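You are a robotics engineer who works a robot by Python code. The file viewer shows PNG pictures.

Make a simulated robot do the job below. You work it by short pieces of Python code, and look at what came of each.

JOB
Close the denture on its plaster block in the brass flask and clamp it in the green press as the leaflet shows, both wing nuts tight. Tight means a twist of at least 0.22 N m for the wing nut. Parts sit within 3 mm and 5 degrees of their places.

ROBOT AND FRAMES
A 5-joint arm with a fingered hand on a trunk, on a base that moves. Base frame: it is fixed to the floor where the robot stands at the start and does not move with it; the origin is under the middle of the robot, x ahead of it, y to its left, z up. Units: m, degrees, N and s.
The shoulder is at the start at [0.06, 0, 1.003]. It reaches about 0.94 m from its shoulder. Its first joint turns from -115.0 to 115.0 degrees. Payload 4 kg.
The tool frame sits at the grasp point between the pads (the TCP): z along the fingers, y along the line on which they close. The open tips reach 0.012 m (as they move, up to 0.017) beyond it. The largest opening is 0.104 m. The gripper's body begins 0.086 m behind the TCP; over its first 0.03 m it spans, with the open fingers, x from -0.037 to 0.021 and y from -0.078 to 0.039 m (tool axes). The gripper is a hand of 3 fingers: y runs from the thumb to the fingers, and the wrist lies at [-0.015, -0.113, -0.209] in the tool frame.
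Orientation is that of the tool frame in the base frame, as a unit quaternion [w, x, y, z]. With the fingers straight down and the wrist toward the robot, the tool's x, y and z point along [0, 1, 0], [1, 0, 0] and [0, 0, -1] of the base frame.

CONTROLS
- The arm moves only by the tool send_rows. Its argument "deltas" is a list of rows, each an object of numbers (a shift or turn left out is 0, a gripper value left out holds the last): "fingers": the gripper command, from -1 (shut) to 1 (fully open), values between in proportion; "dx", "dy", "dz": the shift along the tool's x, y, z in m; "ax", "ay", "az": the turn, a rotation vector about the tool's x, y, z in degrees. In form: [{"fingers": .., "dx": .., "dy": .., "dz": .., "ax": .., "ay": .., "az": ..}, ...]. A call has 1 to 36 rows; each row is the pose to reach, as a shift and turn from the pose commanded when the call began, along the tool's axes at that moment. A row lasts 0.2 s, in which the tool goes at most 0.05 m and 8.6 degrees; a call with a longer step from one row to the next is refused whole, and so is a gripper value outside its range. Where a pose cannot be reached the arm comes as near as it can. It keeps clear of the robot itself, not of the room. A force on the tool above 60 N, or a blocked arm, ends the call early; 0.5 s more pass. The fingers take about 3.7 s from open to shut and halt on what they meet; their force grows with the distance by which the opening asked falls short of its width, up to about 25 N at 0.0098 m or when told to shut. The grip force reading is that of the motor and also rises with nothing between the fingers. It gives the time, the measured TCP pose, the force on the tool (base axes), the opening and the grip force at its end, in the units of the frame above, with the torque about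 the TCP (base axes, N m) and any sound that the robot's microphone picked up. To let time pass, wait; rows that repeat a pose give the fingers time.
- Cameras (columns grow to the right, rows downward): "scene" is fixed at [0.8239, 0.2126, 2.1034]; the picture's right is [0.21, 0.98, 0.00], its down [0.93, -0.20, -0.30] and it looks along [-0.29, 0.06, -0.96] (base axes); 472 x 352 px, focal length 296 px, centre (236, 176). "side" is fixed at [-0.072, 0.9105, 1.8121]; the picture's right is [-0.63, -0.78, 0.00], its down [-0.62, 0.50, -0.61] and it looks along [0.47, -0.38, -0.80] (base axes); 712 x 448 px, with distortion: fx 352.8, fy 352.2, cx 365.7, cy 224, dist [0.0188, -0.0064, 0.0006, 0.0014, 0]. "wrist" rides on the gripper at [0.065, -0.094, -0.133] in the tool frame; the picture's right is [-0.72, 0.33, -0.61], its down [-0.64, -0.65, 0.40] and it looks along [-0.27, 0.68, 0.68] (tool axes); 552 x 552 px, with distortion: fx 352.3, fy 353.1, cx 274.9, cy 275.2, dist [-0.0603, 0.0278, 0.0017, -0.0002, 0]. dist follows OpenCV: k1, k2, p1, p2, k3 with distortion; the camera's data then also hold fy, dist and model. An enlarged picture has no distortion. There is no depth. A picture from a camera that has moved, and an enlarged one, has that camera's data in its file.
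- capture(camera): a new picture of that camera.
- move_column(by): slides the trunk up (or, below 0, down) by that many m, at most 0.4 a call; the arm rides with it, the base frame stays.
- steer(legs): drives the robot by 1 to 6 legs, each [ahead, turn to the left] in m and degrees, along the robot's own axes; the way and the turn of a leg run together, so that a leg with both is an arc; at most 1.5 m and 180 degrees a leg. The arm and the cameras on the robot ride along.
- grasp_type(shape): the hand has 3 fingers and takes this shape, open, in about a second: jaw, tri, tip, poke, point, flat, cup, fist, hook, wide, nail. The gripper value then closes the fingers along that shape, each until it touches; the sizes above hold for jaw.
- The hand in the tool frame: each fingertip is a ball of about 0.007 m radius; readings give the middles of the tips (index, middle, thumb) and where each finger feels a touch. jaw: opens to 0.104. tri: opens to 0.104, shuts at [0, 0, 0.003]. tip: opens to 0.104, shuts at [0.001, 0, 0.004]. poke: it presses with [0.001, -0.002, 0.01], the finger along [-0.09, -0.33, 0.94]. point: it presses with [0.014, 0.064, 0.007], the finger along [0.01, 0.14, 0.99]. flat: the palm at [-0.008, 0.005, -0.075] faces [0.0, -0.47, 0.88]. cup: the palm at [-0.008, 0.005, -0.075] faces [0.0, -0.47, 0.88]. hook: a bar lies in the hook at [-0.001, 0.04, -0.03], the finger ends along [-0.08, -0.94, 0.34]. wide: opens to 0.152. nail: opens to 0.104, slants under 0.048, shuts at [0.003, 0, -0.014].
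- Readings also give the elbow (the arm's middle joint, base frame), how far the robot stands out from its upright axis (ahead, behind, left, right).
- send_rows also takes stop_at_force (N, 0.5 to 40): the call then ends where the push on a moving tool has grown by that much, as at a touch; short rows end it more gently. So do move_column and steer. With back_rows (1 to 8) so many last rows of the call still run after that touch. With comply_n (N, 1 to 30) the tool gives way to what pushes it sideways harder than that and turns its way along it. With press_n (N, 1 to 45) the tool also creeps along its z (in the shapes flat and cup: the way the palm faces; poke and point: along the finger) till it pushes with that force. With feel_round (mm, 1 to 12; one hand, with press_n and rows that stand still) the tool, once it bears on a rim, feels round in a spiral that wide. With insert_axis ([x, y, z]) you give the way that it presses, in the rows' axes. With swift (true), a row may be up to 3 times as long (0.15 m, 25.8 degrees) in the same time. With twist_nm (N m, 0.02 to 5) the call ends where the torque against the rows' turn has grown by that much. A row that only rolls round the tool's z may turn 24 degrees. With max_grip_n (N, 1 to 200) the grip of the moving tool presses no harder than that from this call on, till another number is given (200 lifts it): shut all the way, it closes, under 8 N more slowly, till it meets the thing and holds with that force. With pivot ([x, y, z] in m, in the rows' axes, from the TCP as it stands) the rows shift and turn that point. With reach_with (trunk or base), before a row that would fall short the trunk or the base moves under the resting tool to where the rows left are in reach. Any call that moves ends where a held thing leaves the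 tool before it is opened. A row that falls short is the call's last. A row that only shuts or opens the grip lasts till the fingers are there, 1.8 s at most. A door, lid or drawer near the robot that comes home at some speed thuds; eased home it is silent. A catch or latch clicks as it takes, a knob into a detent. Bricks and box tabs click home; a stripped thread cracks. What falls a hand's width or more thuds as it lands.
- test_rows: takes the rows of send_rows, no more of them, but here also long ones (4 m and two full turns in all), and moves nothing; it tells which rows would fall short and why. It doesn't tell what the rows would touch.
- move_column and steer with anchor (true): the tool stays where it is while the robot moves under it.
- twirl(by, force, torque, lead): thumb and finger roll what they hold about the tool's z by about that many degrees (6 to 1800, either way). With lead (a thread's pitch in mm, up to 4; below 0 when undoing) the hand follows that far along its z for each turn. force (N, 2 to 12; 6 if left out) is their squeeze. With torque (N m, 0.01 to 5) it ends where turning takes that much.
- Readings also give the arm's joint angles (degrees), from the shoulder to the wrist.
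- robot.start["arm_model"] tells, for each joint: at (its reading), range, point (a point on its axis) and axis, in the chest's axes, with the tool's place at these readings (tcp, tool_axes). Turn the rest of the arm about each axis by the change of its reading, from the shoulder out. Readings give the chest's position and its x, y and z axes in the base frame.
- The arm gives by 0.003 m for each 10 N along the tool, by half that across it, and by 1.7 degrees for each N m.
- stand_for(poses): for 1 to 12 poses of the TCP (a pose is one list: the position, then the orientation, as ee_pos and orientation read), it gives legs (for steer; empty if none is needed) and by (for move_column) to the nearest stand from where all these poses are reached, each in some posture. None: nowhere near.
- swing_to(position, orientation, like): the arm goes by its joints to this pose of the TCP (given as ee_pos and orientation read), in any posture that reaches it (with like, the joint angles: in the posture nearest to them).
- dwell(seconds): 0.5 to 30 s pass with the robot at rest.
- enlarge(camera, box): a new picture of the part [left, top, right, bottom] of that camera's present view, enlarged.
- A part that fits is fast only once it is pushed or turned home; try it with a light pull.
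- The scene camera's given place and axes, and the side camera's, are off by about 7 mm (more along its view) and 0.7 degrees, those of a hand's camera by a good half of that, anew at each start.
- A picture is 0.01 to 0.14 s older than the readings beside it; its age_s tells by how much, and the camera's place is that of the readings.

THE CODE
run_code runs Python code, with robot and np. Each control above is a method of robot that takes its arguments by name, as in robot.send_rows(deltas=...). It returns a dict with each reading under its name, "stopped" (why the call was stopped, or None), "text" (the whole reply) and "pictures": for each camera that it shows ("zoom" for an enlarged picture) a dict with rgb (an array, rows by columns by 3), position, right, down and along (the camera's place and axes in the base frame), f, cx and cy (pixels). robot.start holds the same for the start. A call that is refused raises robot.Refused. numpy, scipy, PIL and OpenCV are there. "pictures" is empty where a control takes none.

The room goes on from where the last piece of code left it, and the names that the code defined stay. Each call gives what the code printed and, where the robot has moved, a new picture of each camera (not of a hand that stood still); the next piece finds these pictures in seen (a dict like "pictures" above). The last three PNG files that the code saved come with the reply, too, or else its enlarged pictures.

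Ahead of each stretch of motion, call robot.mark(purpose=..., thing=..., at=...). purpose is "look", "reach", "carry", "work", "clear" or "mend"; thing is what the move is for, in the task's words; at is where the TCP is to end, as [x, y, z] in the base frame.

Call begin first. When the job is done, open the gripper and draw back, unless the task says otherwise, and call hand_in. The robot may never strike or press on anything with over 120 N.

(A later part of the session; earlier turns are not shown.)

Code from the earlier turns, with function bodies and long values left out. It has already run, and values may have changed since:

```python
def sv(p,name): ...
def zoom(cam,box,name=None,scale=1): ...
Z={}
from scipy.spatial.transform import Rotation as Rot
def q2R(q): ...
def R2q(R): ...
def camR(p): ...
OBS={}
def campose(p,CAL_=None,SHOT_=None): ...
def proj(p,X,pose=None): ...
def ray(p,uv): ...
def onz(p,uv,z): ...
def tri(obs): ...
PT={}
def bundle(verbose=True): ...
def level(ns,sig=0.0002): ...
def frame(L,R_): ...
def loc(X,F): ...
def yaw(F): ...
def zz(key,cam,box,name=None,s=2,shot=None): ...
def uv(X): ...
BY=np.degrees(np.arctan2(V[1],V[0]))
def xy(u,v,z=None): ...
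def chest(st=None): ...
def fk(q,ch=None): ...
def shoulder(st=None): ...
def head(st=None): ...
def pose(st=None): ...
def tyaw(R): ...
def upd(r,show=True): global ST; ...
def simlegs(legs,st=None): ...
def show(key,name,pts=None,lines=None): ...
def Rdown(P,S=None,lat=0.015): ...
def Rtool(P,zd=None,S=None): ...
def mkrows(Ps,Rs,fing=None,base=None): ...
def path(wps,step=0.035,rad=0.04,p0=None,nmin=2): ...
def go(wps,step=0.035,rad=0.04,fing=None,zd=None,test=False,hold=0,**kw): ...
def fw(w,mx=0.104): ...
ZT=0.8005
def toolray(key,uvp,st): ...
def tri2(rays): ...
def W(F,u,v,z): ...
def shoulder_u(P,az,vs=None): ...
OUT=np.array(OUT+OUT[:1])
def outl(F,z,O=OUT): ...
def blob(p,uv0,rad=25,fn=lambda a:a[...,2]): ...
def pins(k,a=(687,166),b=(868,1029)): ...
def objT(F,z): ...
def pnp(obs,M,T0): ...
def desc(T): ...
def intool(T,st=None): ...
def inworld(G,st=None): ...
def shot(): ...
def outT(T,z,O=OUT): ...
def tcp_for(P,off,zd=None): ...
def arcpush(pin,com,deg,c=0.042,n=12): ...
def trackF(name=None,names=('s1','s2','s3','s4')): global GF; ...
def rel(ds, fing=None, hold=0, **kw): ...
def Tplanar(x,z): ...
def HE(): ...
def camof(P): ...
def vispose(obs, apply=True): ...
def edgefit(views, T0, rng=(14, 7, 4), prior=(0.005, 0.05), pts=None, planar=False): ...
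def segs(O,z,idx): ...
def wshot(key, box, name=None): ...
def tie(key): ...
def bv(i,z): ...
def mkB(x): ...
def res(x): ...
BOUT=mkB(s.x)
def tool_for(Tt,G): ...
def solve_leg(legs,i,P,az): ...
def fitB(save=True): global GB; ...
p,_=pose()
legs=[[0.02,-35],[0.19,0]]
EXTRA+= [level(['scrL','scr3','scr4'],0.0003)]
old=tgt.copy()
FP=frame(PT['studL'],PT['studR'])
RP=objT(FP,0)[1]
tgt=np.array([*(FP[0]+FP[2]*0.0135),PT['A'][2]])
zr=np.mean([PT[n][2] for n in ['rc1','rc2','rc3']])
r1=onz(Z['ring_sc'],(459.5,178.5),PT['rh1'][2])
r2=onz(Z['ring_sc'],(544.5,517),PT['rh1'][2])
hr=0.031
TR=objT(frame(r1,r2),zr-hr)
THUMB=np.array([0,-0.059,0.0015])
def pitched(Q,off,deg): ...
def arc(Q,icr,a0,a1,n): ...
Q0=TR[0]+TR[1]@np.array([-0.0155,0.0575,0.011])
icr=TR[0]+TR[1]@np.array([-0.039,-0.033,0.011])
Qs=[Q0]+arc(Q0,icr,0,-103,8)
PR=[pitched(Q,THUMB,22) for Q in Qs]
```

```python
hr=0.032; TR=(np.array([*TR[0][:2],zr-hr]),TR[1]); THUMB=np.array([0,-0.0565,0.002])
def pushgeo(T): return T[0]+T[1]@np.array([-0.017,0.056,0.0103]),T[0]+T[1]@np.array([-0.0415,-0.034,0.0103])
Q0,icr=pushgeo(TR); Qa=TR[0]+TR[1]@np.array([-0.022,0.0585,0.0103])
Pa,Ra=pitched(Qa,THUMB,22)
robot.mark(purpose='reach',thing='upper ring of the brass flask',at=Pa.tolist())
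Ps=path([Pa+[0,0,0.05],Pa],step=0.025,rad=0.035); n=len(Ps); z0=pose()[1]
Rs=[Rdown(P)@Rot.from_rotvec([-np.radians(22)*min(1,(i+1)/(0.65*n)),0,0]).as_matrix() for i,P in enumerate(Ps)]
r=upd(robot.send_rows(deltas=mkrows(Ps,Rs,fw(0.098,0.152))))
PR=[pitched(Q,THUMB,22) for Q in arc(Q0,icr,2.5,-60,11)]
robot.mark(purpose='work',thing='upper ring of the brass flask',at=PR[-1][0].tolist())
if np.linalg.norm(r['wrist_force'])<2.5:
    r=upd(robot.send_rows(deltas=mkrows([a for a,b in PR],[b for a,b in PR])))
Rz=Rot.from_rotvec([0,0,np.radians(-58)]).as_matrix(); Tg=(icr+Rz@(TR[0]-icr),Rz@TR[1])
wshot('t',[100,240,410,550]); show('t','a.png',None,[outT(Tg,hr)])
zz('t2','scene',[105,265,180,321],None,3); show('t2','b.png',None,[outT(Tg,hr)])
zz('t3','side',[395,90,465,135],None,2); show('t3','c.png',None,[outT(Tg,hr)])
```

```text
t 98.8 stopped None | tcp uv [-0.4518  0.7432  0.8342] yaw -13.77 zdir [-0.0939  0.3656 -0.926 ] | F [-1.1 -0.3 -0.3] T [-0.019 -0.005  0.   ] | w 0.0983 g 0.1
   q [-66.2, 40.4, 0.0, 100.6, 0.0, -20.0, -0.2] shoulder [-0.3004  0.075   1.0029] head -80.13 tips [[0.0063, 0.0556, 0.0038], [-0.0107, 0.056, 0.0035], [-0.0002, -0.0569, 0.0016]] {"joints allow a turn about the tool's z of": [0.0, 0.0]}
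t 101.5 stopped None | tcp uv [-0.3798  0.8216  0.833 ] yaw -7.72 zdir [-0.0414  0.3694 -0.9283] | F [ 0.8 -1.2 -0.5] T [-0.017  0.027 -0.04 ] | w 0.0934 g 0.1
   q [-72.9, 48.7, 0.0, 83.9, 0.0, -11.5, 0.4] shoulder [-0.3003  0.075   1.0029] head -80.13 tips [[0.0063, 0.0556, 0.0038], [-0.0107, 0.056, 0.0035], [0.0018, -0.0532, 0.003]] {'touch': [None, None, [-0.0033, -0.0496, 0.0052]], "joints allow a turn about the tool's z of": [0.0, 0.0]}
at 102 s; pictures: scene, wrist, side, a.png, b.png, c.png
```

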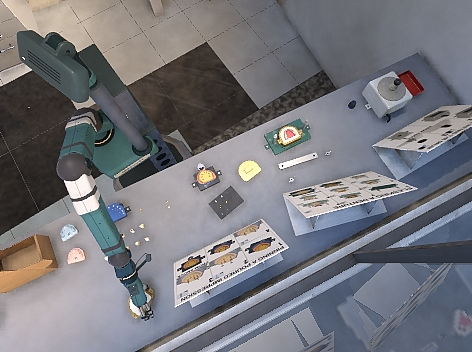

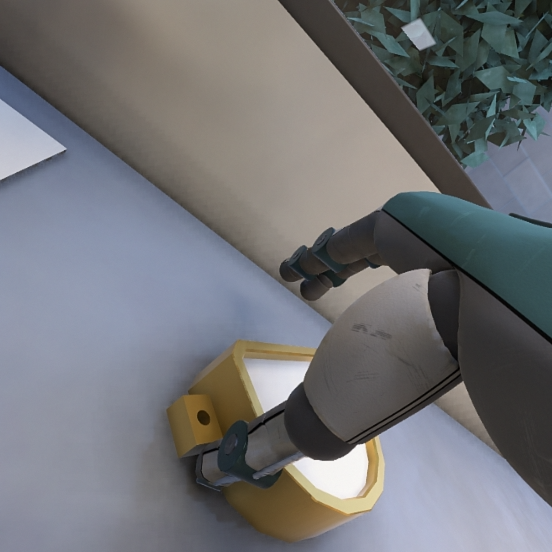

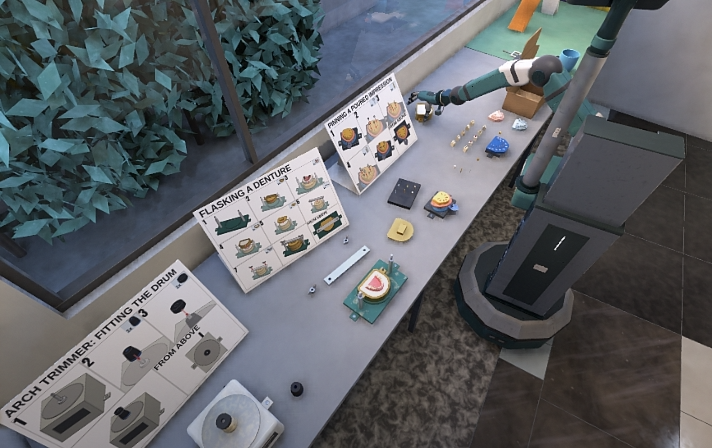

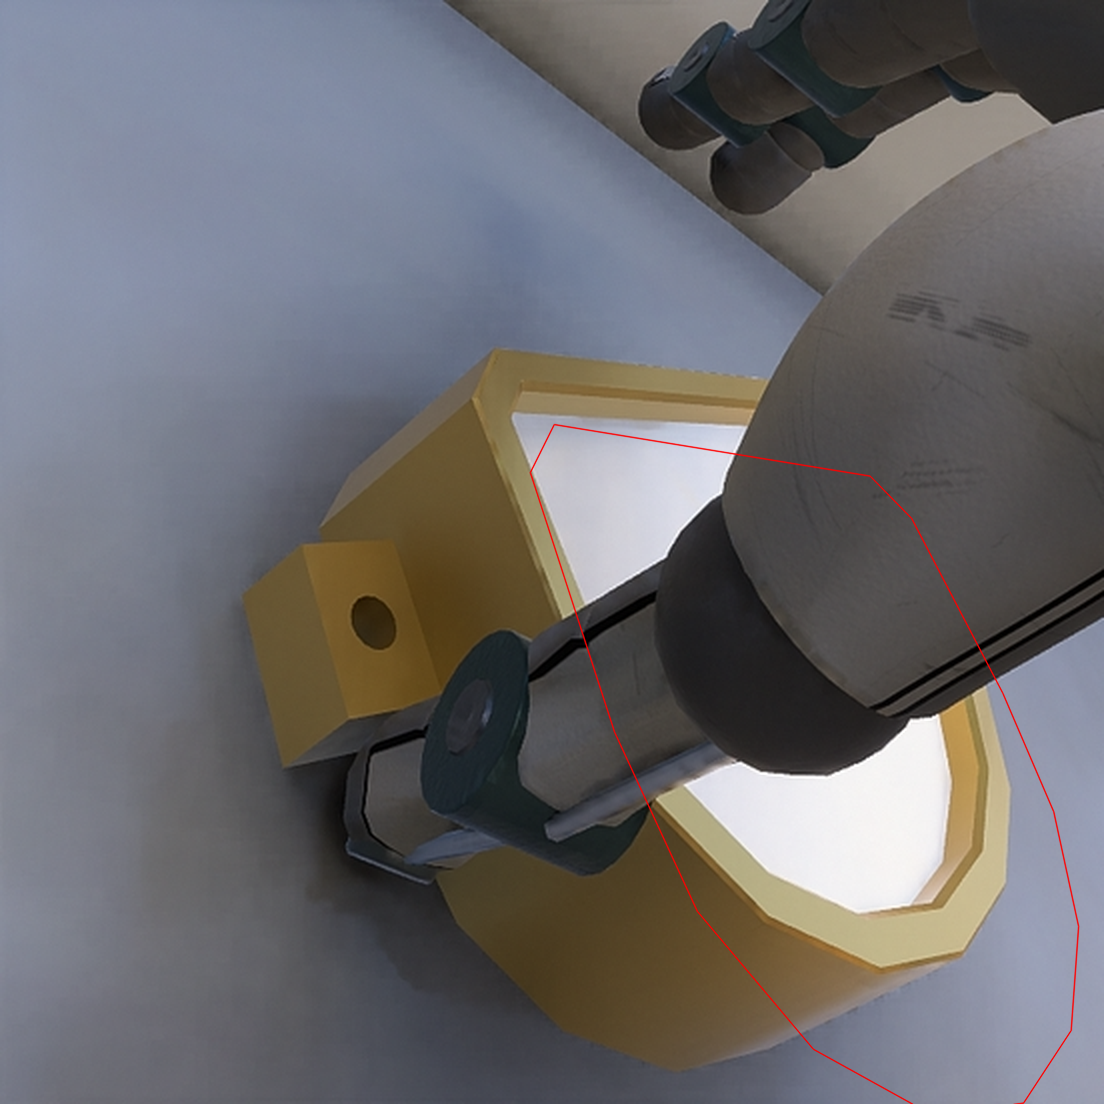

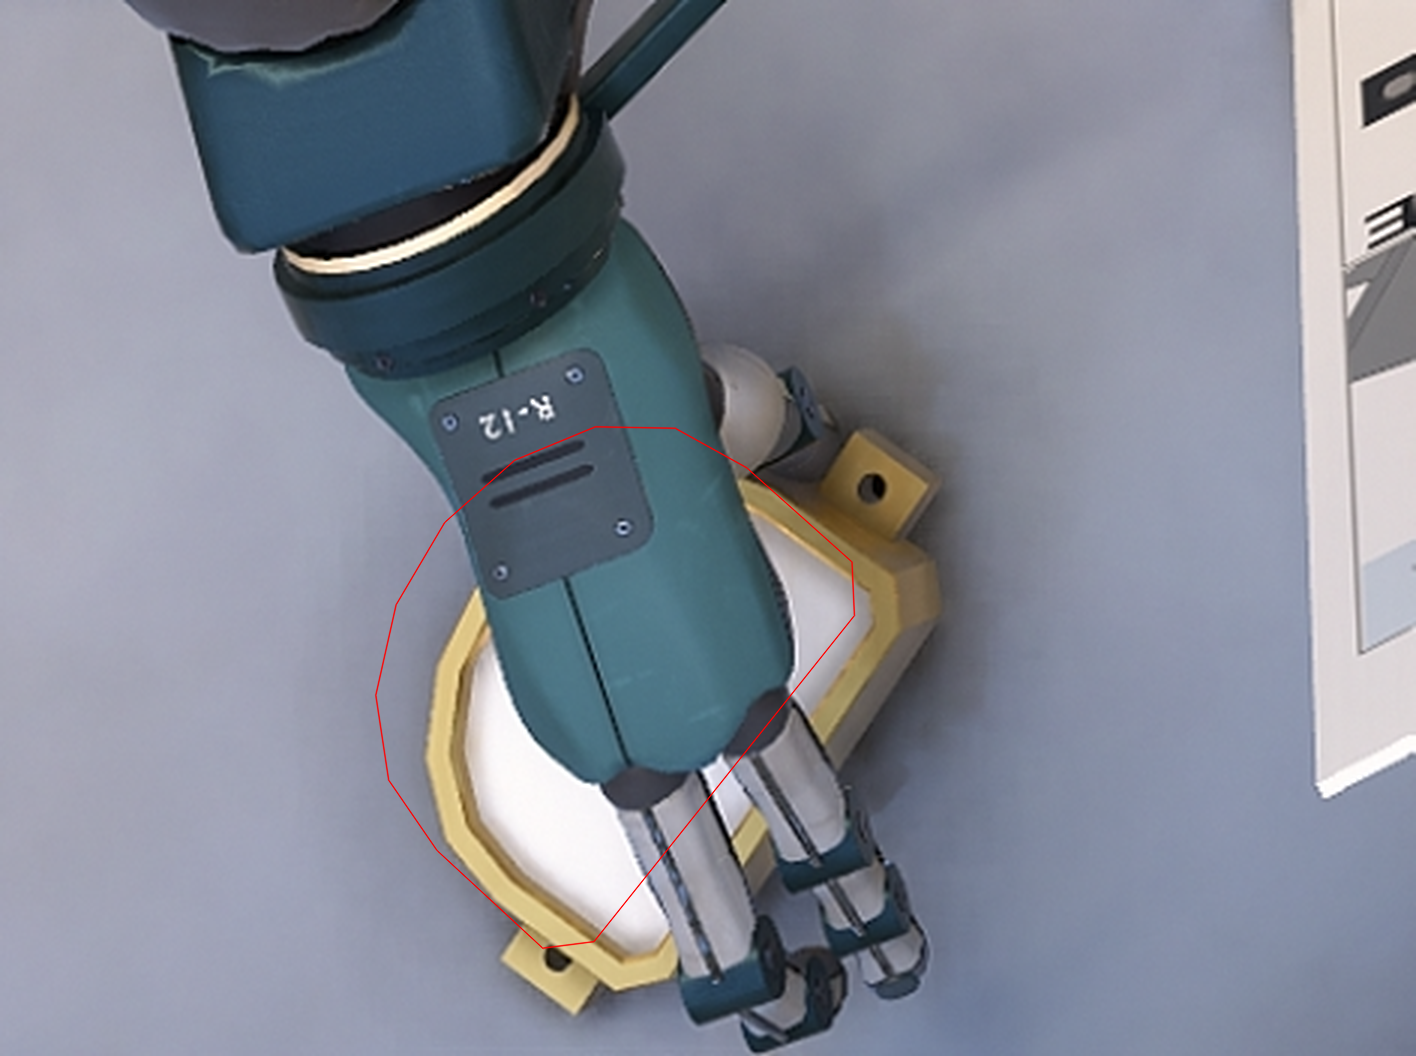

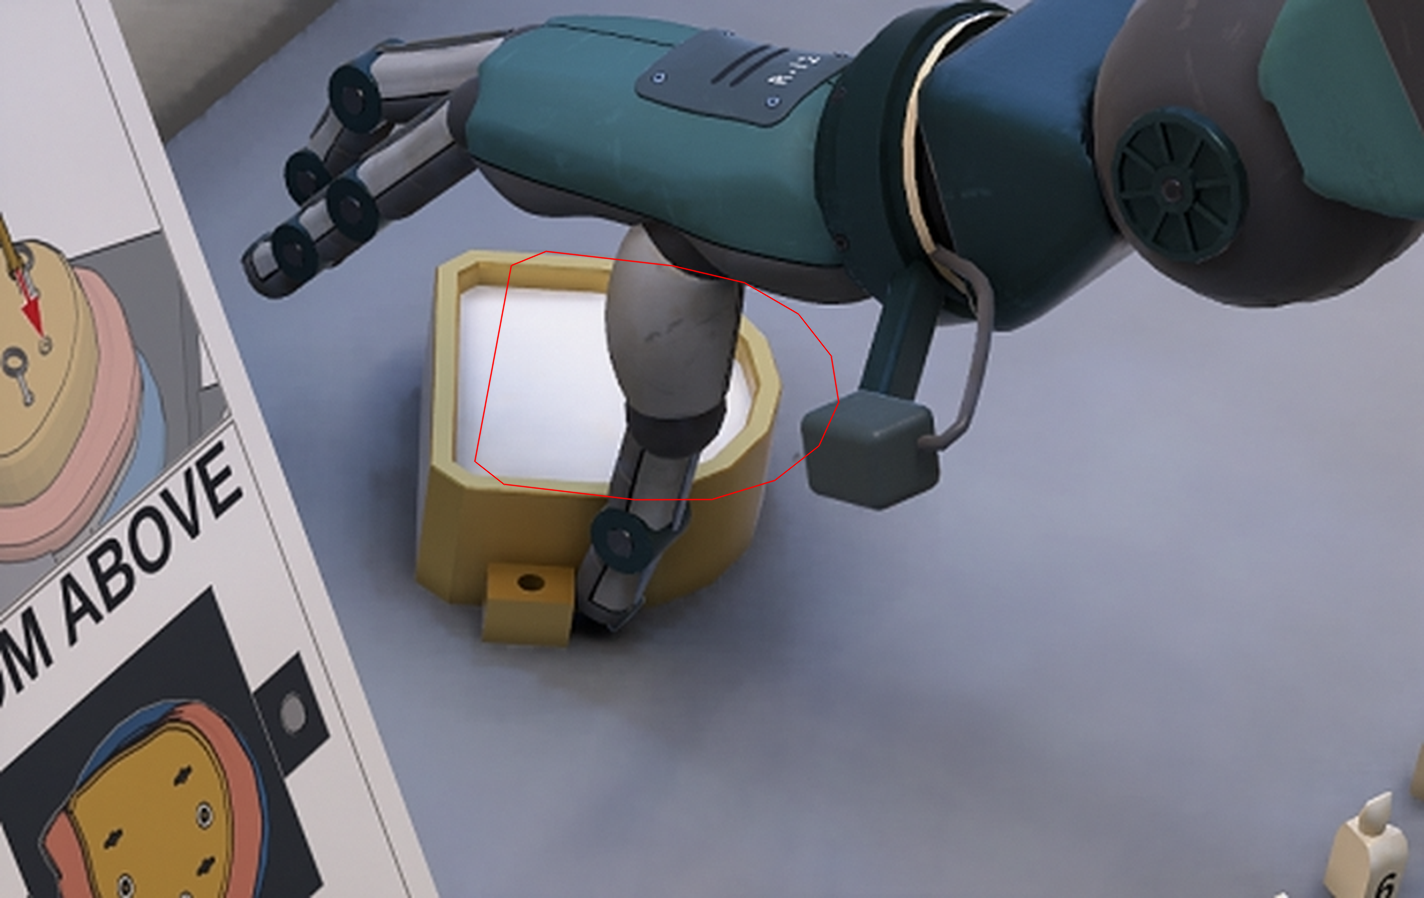

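```python
zl=PT['rh1'][2]
def ringT(k,a,b):
    r1=onz(Z[k],a,zl); r2=onz(Z[k],b,zl); print('holes',np.linalg.norm(r1-r2)); return objT(frame(r1,r2),zr-hr)
TR1=ringT('t2',(873,487),(557,957)); print(desc(TR1))
def yawT(T): return np.degrees(np.arctan2(T[1][1,0],T[1][0,0]))-BY
dR=TR1[1]@TR[1].T; c=np.linalg.solve(np.eye(2)-dR[:2,:2],(TR1[0]-dR@TR[0])[:2]); print('icr in ring',TR[1].T@(np.array([*c,TR[0][2]])-TR[0])*1000)
p,R=pose(); Q1=p+R@THUMB; print('thumb in ring',TR1[1].T@(Q1-TR1[0])*1000)
icr=TR1[0]+TR1[1]@np.array([-0.034,-0.040,0]); icr[2]=Q1[2]
for a in [-38,-50]:
    Rz=Rot.from_rotvec([0,0,np.radians(a)]).as_matrix(); Tg=(icr+Rz@(TR1[0]-icr),Rz@TR1[1]); g=Tg[0]+Tg[1]@np.array([-0.015,0,0]); Q=icr+Rz@(Q1-icr); P,R=pitched(Q,THUMB,22)
    print(a,desc(Tg),'az',tyaw(Rdown(g)),'radial',np.linalg.norm((g-shoulder())[:2]),'thumb',uv(Q),'finger',uv(P+R@np.array([0,0.056,0.004])))
```

```text
holes 0.11049844928713239
uv [-0.4121  0.8165  0.8006] yaw 30.95 tilt(u,v) [0. 0.]
icr in ring [-53.1638 -48.7776   0.    ]
thumb in ring [-19.3285  57.4117   9.5819]
-38 uv [-0.4284  0.8465  0.8006] yaw -7.05 tilt(u,v) [0. 0.] az -10.589253658382582 radial 0.7670977733564387 thumb [-0.369   0.8344  0.8101] finger [-0.3805  0.9388  0.8504]
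-50 uv [-0.4372  0.8531  0.8006] yaw -19.05 tilt(u,v) [0. 0.] az -10.909104985400441 radial 0.7752088576929028 thumb [-0.3766  0.8535  0.8101] finger [-0.3889  0.9579  0.8504]
at 102 s; pictures: none, as the robot has not moved
```

```python
icr=TR1[0]+TR1[1]@np.array([-0.034,-0.041,0]); icr[2]=Q1[2]
Qs=arc(Q1,icr,0,-50,10); PR=[pitched(Q,THUMB,22+15*(i+1)/10) for i,Q in enumerate(Qs)]
rows=mkrows([a for a,b in PR],[b for a,b in PR]); print(robot.test_rows(deltas=rows)['text'],uv(PR[-1][0]+PR[-1][1]@np.array([0,0.056,0.004])))
robot.mark(purpose='work',thing='upper ring of the brass flask',at=PR[-1][0].tolist())
r=upd(robot.send_rows(deltas=rows,stop_at_force=7))
Rz=Rot.from_rotvec([0,0,np.radians(-48)]).as_matrix(); Tg=(icr+Rz@(TR1[0]-icr),Rz@TR1[1])
zz('t2','scene',[105,278,180,334],None,3); show('t2','b.png',None,[outT(Tg,hr)])
zz('t3','side',[385,85,455,130],None,2); show('t3','c.png',None,[outT(Tg,hr)])
```

```text
every row is in reach
fingertips at the last pose, as now bent (base frame): [[1.009, -0.14, 0.876], [1.011, -0.157, 0.876], [0.922, -0.156, 0.811]] [-0.3871  0.9448  0.8763]
t 105.3 stopped None | tcp uv [-0.3836  0.8951  0.8472] yaw -6.76 zdir [-0.0722  0.5977 -0.7984] | F [ 1.9 -1.5  0.1] T [ 0.034  0.029 -0.04 ] | w 0.0925 g 0.0
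   q [-73.4, 59.5, 0.0, 70.2, 0.0, -23.6, 0.0] shoulder [-0.3004  0.0751  1.0029] head -80.13 tips [[0.0063, 0.0556, 0.0038], [-0.0107, 0.056, 0.0035], [0.0013, -0.0497, 0.0031]] {'touch': [None, None, [-0.0043, -0.0485, 0.0059]], "joints allow a turn about the tool's z of": [0.0, 0.0]}
at 105 s; pictures: scene, wrist, side, b.png, c.png
```

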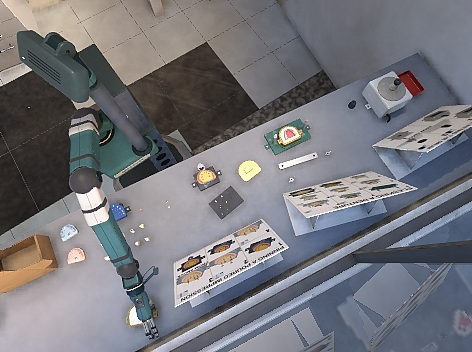

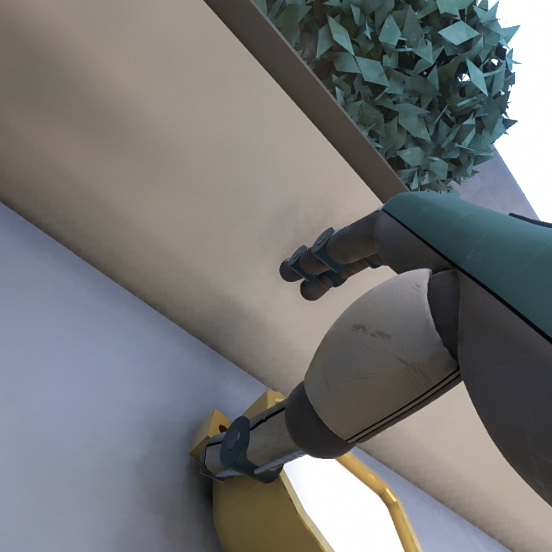

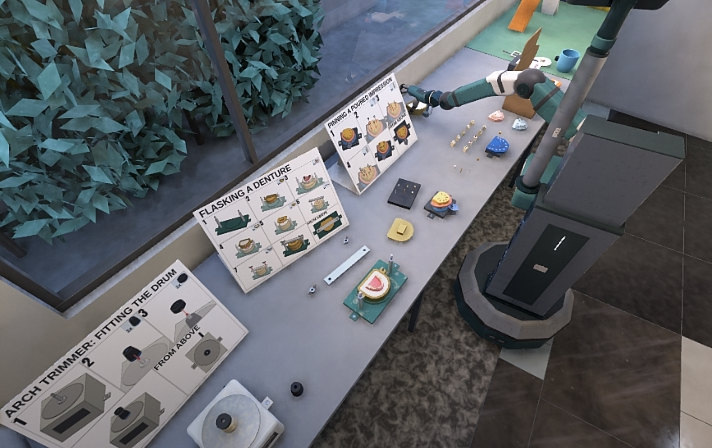

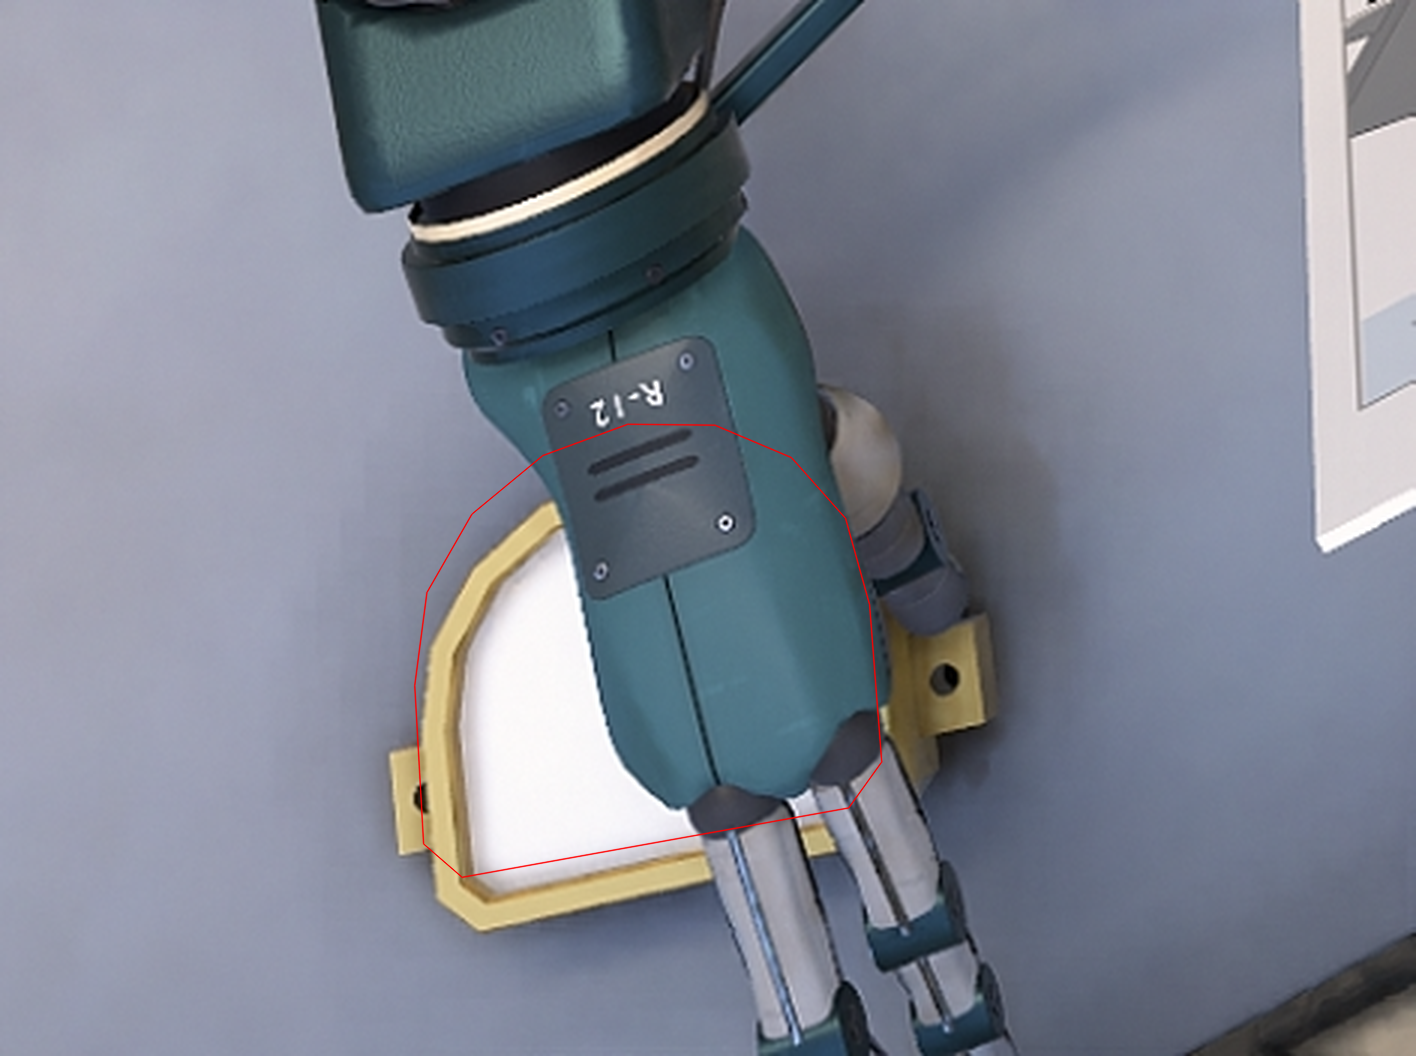

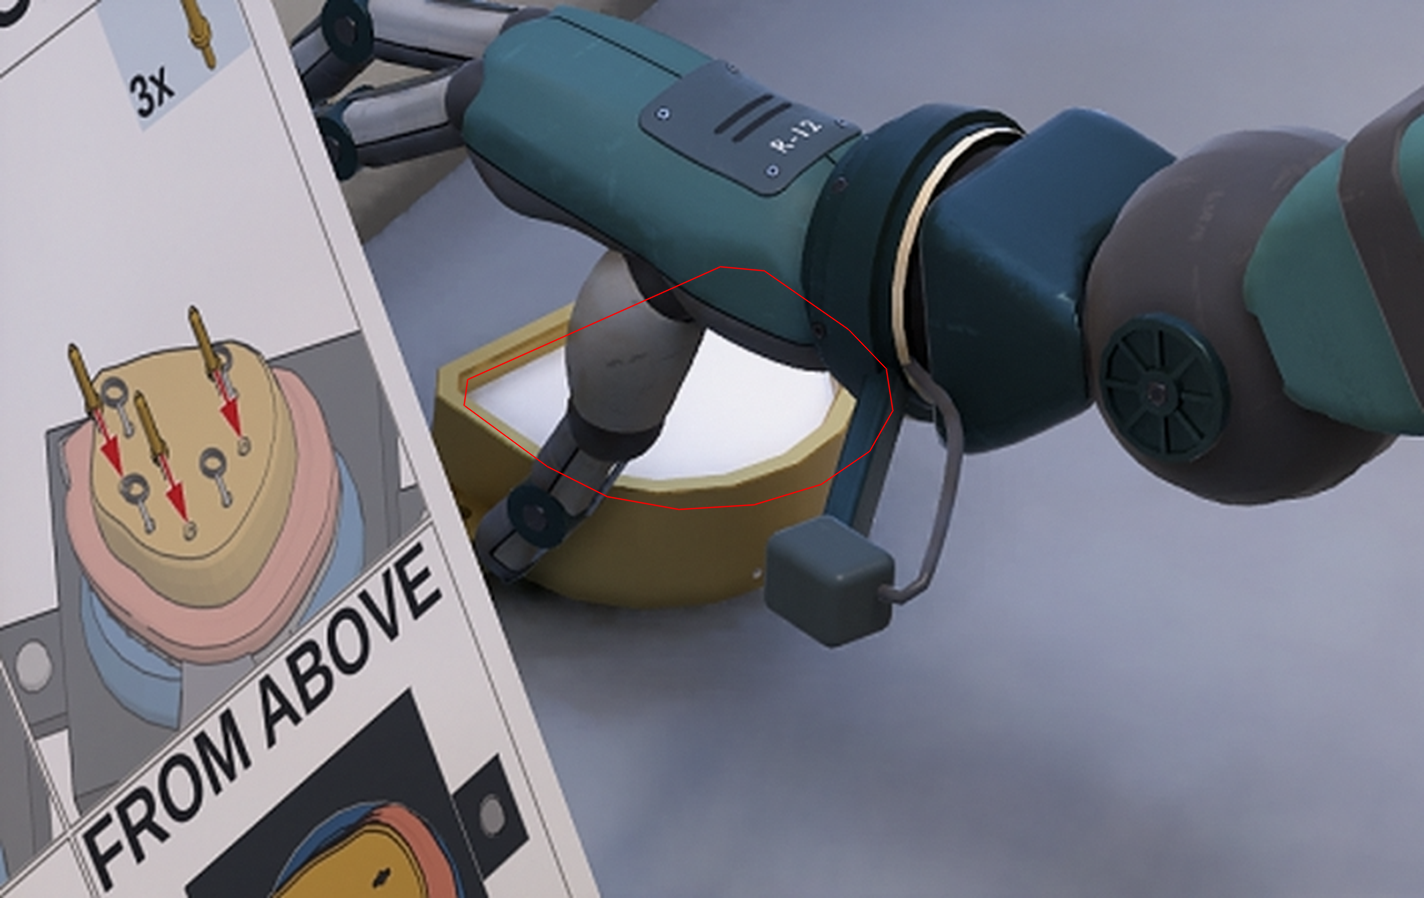

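```python
TR2=ringT('t2',(944.5,679.5),(427,798)); print(desc(TR2))
g=TR2[0]+TR2[1]@np.array([-0.015,0.0012,0.0175]); print(uv(g),'az',tyaw(Rdown(g)),'theta',tyaw(Rdown(g))-yawT(TR2),'radial',np.linalg.norm((g-shoulder())[:2]))
print(robot.test_rows(deltas=mkrows([g+[0,0,0.035],g],[Rdown(g)]*2))['text'])
```

```text
holes 0.11003488294353747
uv [-0.4368  0.8619  0.8006] yaw -14.42 tilt(u,v) [0. 0.]
[-0.4319  0.8477  0.8181] az -10.757355335369061 theta 3.664072140889159 radial 0.7837330225489322
every row is in reach
fingertips at the last pose, as now bent (base frame): [[0.985, -0.201, 0.813], [0.986, -0.218, 0.813], [0.879, -0.213, 0.814]]
at 105 s; pictures: scene, wrist, side
```

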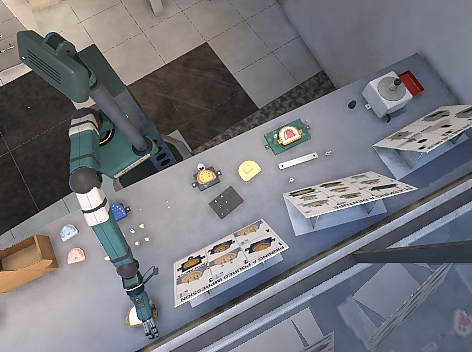

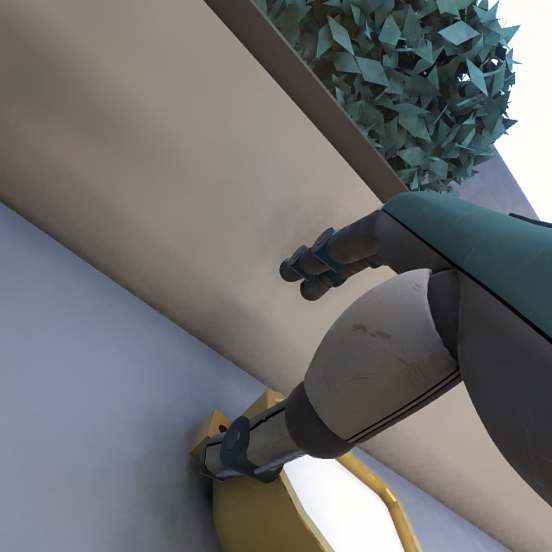

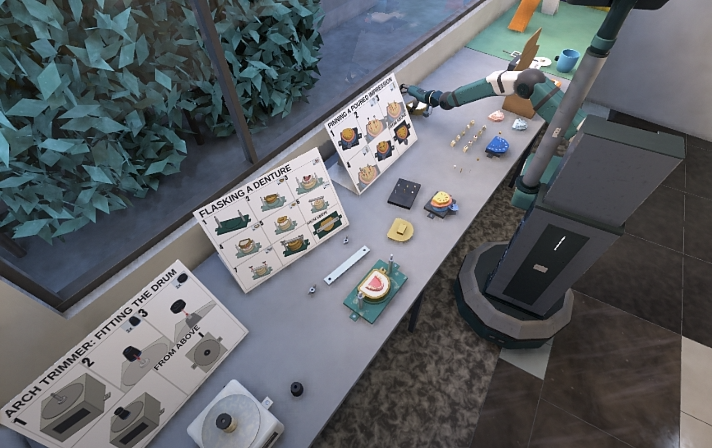

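```python
p,R=pose(); Q2=p+R@THUMB
icr=TR2[0]+TR2[1]@np.array([-0.034,-0.048,0]); icr[2]=Q2[2]
Qs=arc(Q2,icr,0,-4.6,3); PR=[pitched(Q,THUMB,37+4*(i+1)/3) for i,Q in enumerate(Qs)]
r=upd(robot.send_rows(deltas=mkrows([a for a,b in PR],[b for a,b in PR]),stop_at_force=6))
Rz=Rot.from_rotvec([0,0,np.radians(-4.4)]).as_matrix(); Tg=(icr+Rz@(TR2[0]-icr),Rz@TR2[1])
g=Tg[0]+Tg[1]@np.array([-0.015,0.0012,0.0175])
robot.mark(purpose='reach',thing='upper ring of the brass flask',at=g.tolist())
Q3=Qs[-1]; top=np.array([*g[:2],0.853]); Qe=top+Rdown(top)@THUMB
Qp=path([Q3+Tg[1]@np.array([-0.022,0.004,0.018]),Q3+Tg[1]@np.array([-0.04,-0.008,0.042]),Qe],step=0.014,rad=0.02,p0=Q3); n=len(Qp)
PR=[pitched(Q,THUMB,41*(1-(i+1)/n)) for i,Q in enumerate(Qp)]
fs=np.array([uv(a+b@np.array([0,0.059,0.004])) for a,b in PR]); print(n,fs[:,1].max(),fs[:,2].min())
if fs[:,1].max()<0.953: r=upd(robot.send_rows(deltas=mkrows([a for a,b in PR],[b for a,b in PR],[fw(0.098,0.152)]*3+[fw(0.104,0.152)]*(n-3))))
wshot('t',[100,200,410,510]); show('t','a.png',None,[outT(Tg,hr)])
zz('t2','scene',[105,278,180,334],None,3); show('t2','b.png',None,[outT(Tg,hr)])
```

```text
t 106.4 stopped None | tcp uv [-0.3853  0.8995  0.8492] yaw -6.88 zdir [-0.0783  0.6473 -0.7582] | F [ 0.9 -0.8  0.9] T [ 0.087  0.022 -0.04 ] | w 0.0924 g 0.0
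   q [-73.2, 60.7, 0.0, 69.9, 0.0, -28.4, 0.0] shoulder [-0.3003  0.0749  1.0029] head -80.13 tips [[0.0063, 0.0556, 0.0038], [-0.0107, 0.056, 0.0035], [-0.0004, -0.0509, 0.0027]] {'touch': [None, None, [-0.003, -0.0466, 0.0073]], "joints allow a turn about the tool's z of": [0.0, 0.0]}
10 0.948465636900159 0.849
t 109.0 stopped None | tcp uv [-0.4341  0.8542  0.8525] yaw -10.90 zdir [-0.0012  0.0055 -1.    ] | F [ 0.2 -0.1  0.4] T [-0.005 -0.022  0.   ] | w 0.0989 g 0.1
   q [-69.3, 64.6, 0.0, 40.0, 0.0, 38.2, 0.1] shoulder [-0.3005  0.0751  1.0029] head -80.13 tips [[0.0068, 0.0581, 0.0028], [-0.0107, 0.0591, 0.0037], [0.001, -0.0591, 0.0014]] {"joints allow a turn about the tool's z of": [0.0, 0.0]}
at 109 s; pictures: scene, wrist, side, a.png, b.png
```

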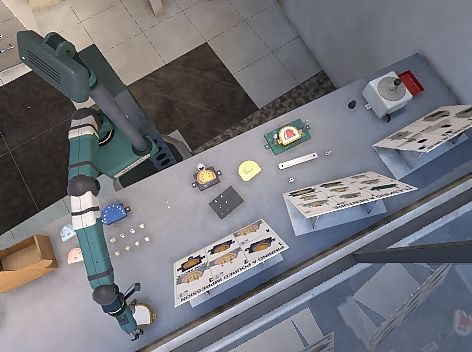

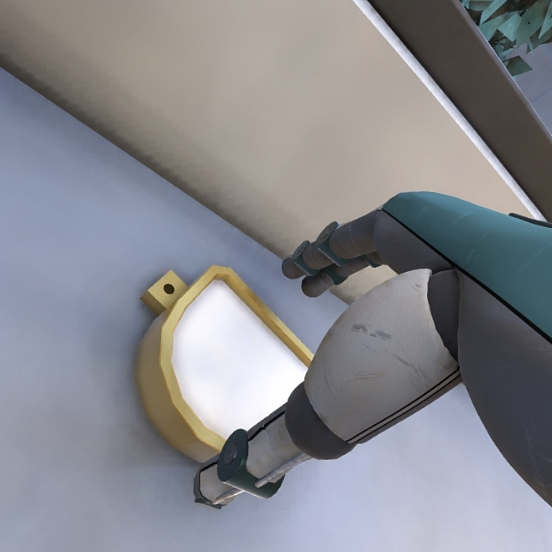

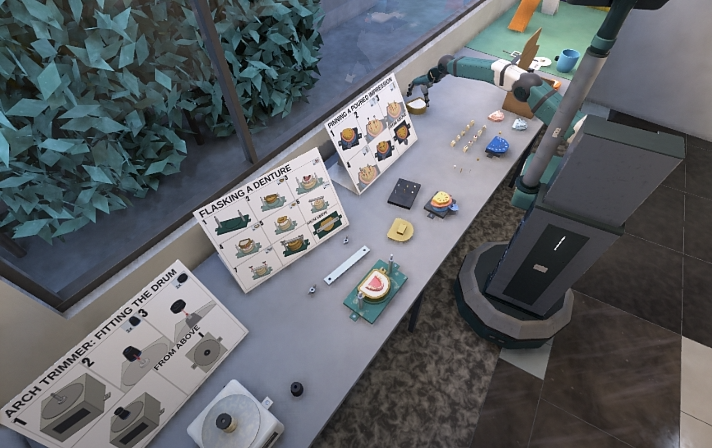

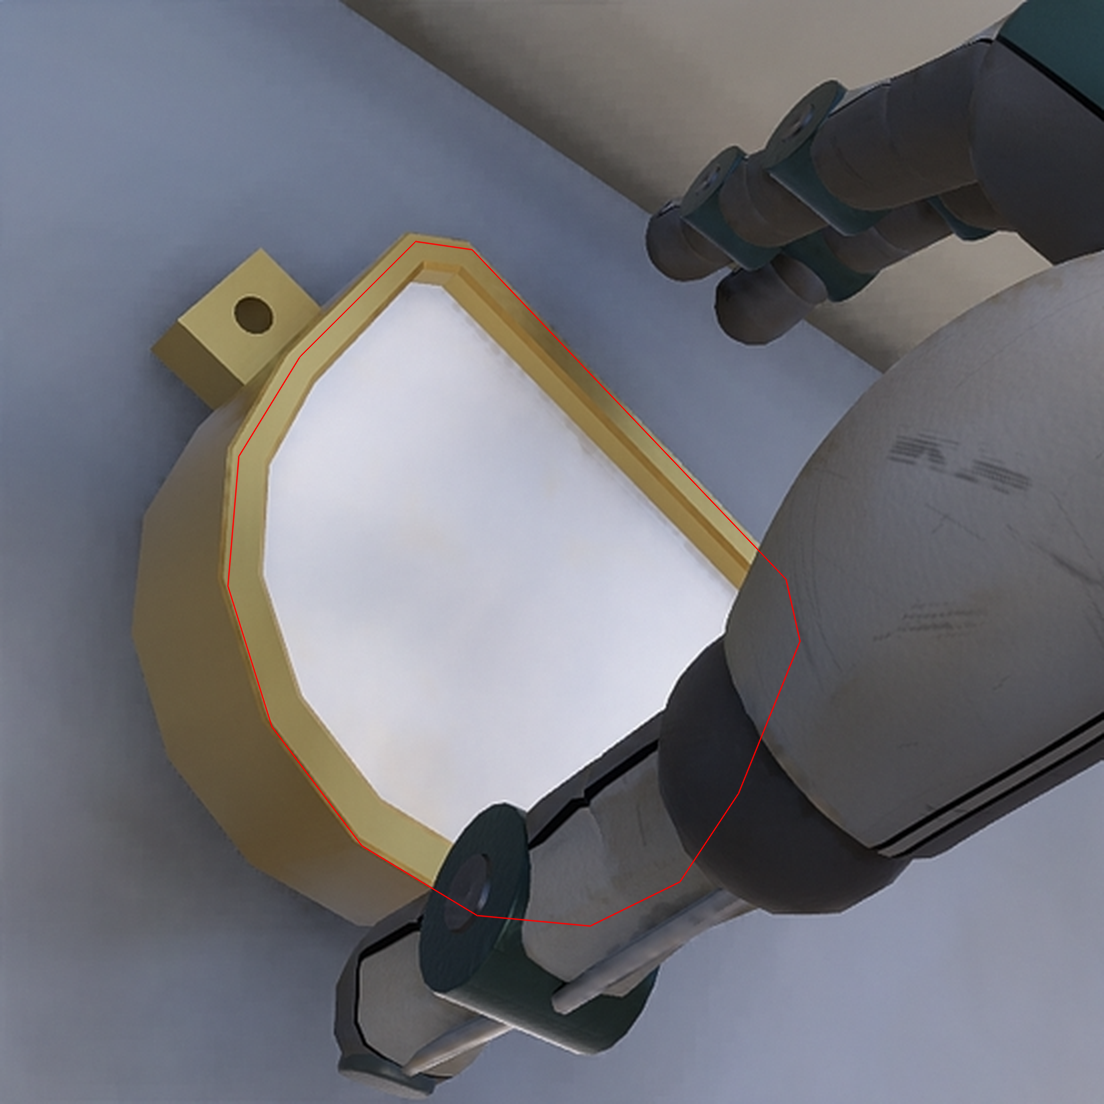

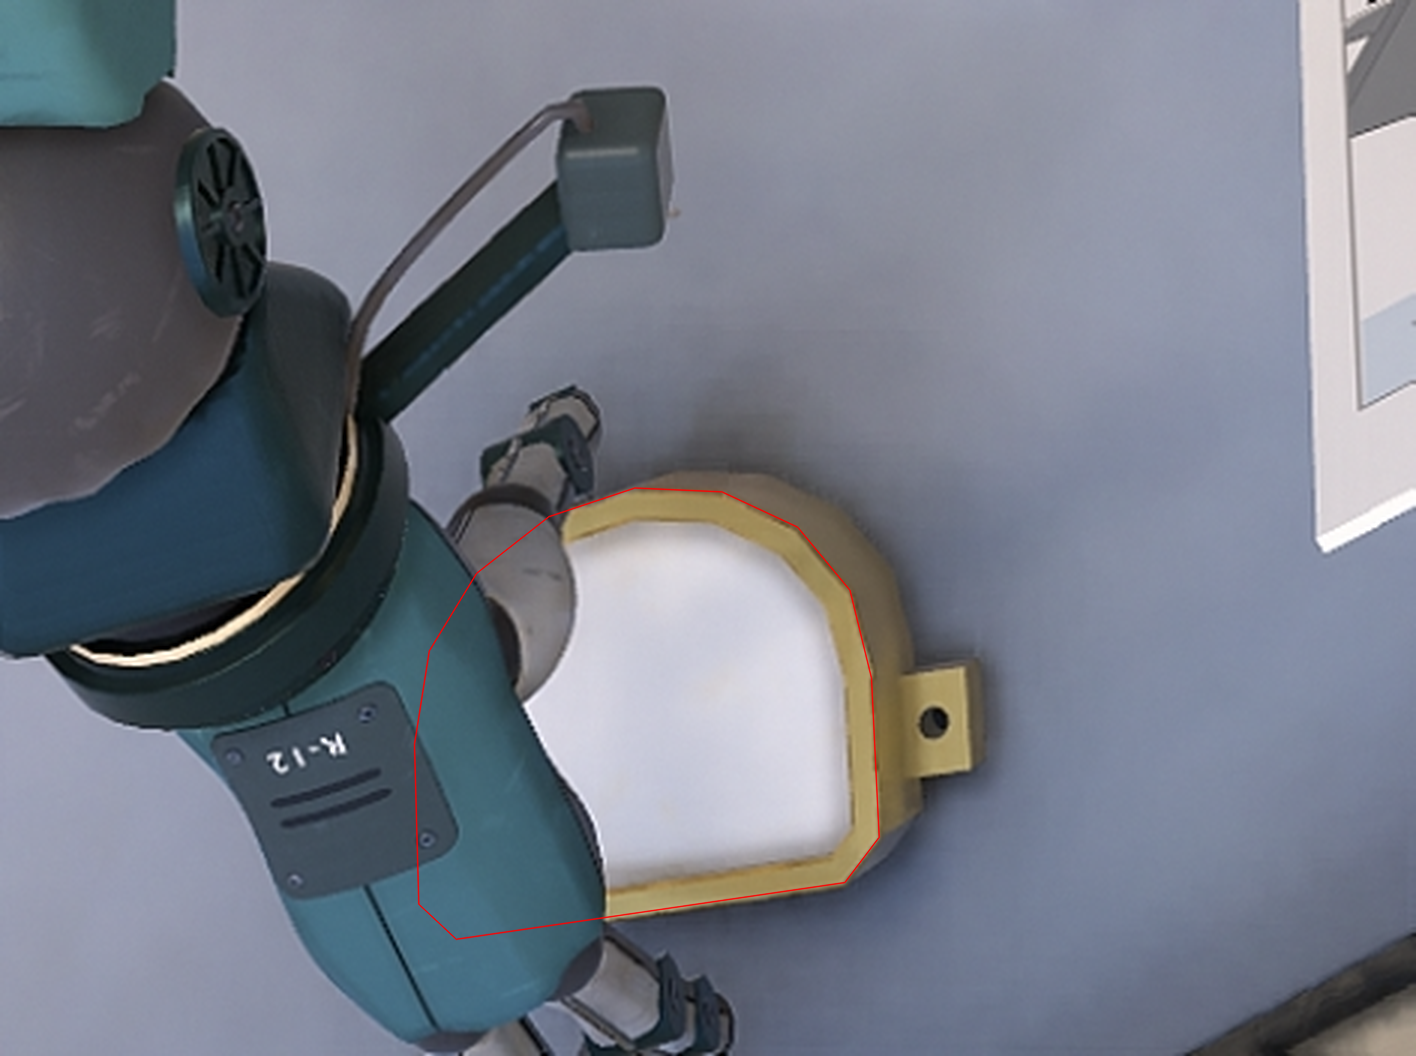

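```python
def mm(v,u,z): return np.array([v,u,z])/1000
LUG=[(mm(10,62.3,12),mm(-10,62.3,12)),(mm(10,62.3,12),mm(10,53,12)),(mm(-10,62.3,0),mm(-10,52,0)),(mm(-10,62.3,0),mm(-10,62.3,12))]
SR=LUG+segs(OUT,0,[3,4,5])+segs(OUT,0.0315,[0])+[(mm(25.6,40,31.5),mm(25.6,14,31.5)),(mm(25.6,-10,31.5),mm(25.6,-22,31.5))]
def rv(i,z): return np.array([OUT[i][1]/1000,OUT[i][0]/1000,z])
pts=[('t',mm(0,55,12),(253.5,315)),('t',mm(10,62.3,12),(261,248)),('t',mm(-10,62.3,0),(151,348)),('t',rv(0,.0315),(471,243)),('t',rv(1,.0315),(411,233)),('t',rv(4,0),(133,637)),('t',rv(5,0),(168,762)),('t',rv(6,0),(251,864))]
T=edgefit({'t':SR},Tg,(10,5,3),pts=pts,planar=True)
T6=edgefit({'t':SR},T,(5,3),pts=pts)
TR3=T
g=T[0]+T[1]@np.array([-0.015,0.0013,0.0222])
r=go([g],step=0.012,fing=fw(0.098,0.152))
r=upd(robot.send_rows(deltas=[dict(fingers=-1)],max_grip_n=21))
wshot('t',[100,200,410,510]); T=edgefit({'t':SR},TR3,(16,8,4),planar=True); GR=intool(T); show('t','a.png',None,[outT(T,hr),outT(T,0)])
print(GR[0]*1000)
```

```text
edgefit n 60 med 0.77 uv [-0.439   0.8652  0.8006] yaw -18.94 tilt(u,v) [-0. -0.]
edgefit n 76 med 0.65 uv [-0.4389  0.8643  0.803 ] yaw -18.77 tilt(u,v) [ 0.64 -0.25]
t 110.3 stopped None | tcp uv [-0.4339  0.8507  0.8227] yaw -10.90 zdir [-0.0012  0.0055 -1.    ] | F [ 0.3 -0.3 -0.2] T [-0.048 -0.012  0.03 ] | w 0.0959 g 0.1
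   q [-69.3, 65.6, 0.0, 42.9, 0.0, 34.3, 0.2] shoulder [-0.3005  0.0751  1.0029] head -80.13 tips [[0.0053, 0.0557, 0.0041], [-0.0108, 0.0557, 0.0039], [0.0002, -0.0565, 0.0034]] {"joints allow a turn about the tool's z of": [0.0, 0.0]}
t 112.0 stopped None | tcp uv [-0.4342  0.8502  0.8227] yaw -10.90 zdir [-0.0012  0.0055 -1.    ] | F [-0.2 -0.3  0.1] T [ 0.022 -0.005 -0.02 ] | w 0.0744 g 21.4
   q [-69.3, 65.6, 0.0, 42.9, 0.0, 34.3, 0.2] shoulder [-0.3005  0.0749  1.0029] head -80.13 tips [[0.0056, 0.046, 0.0043], [-0.0115, 0.0441, 0.0037], [-0.0006, -0.0459, 0.0032]] {'mean force': [-0.64, -0.06, 0.0], 'touch': [[0.005, 0.0421, 0.0042], [-0.0093, 0.0391, 0.0032], [0.0003, -0.0409, 0.0028]], "joints allow a turn about the tool's z of": [0.0, 0.0]}
edgefit n 52 med 0.63 uv [-0.44    0.8639  0.8006] yaw -18.77 tilt(u,v) [-0. -0.]

[-3.1234 14.4198 22.2199]
at 112 s; pictures: scene, wrist, side, a.png
```

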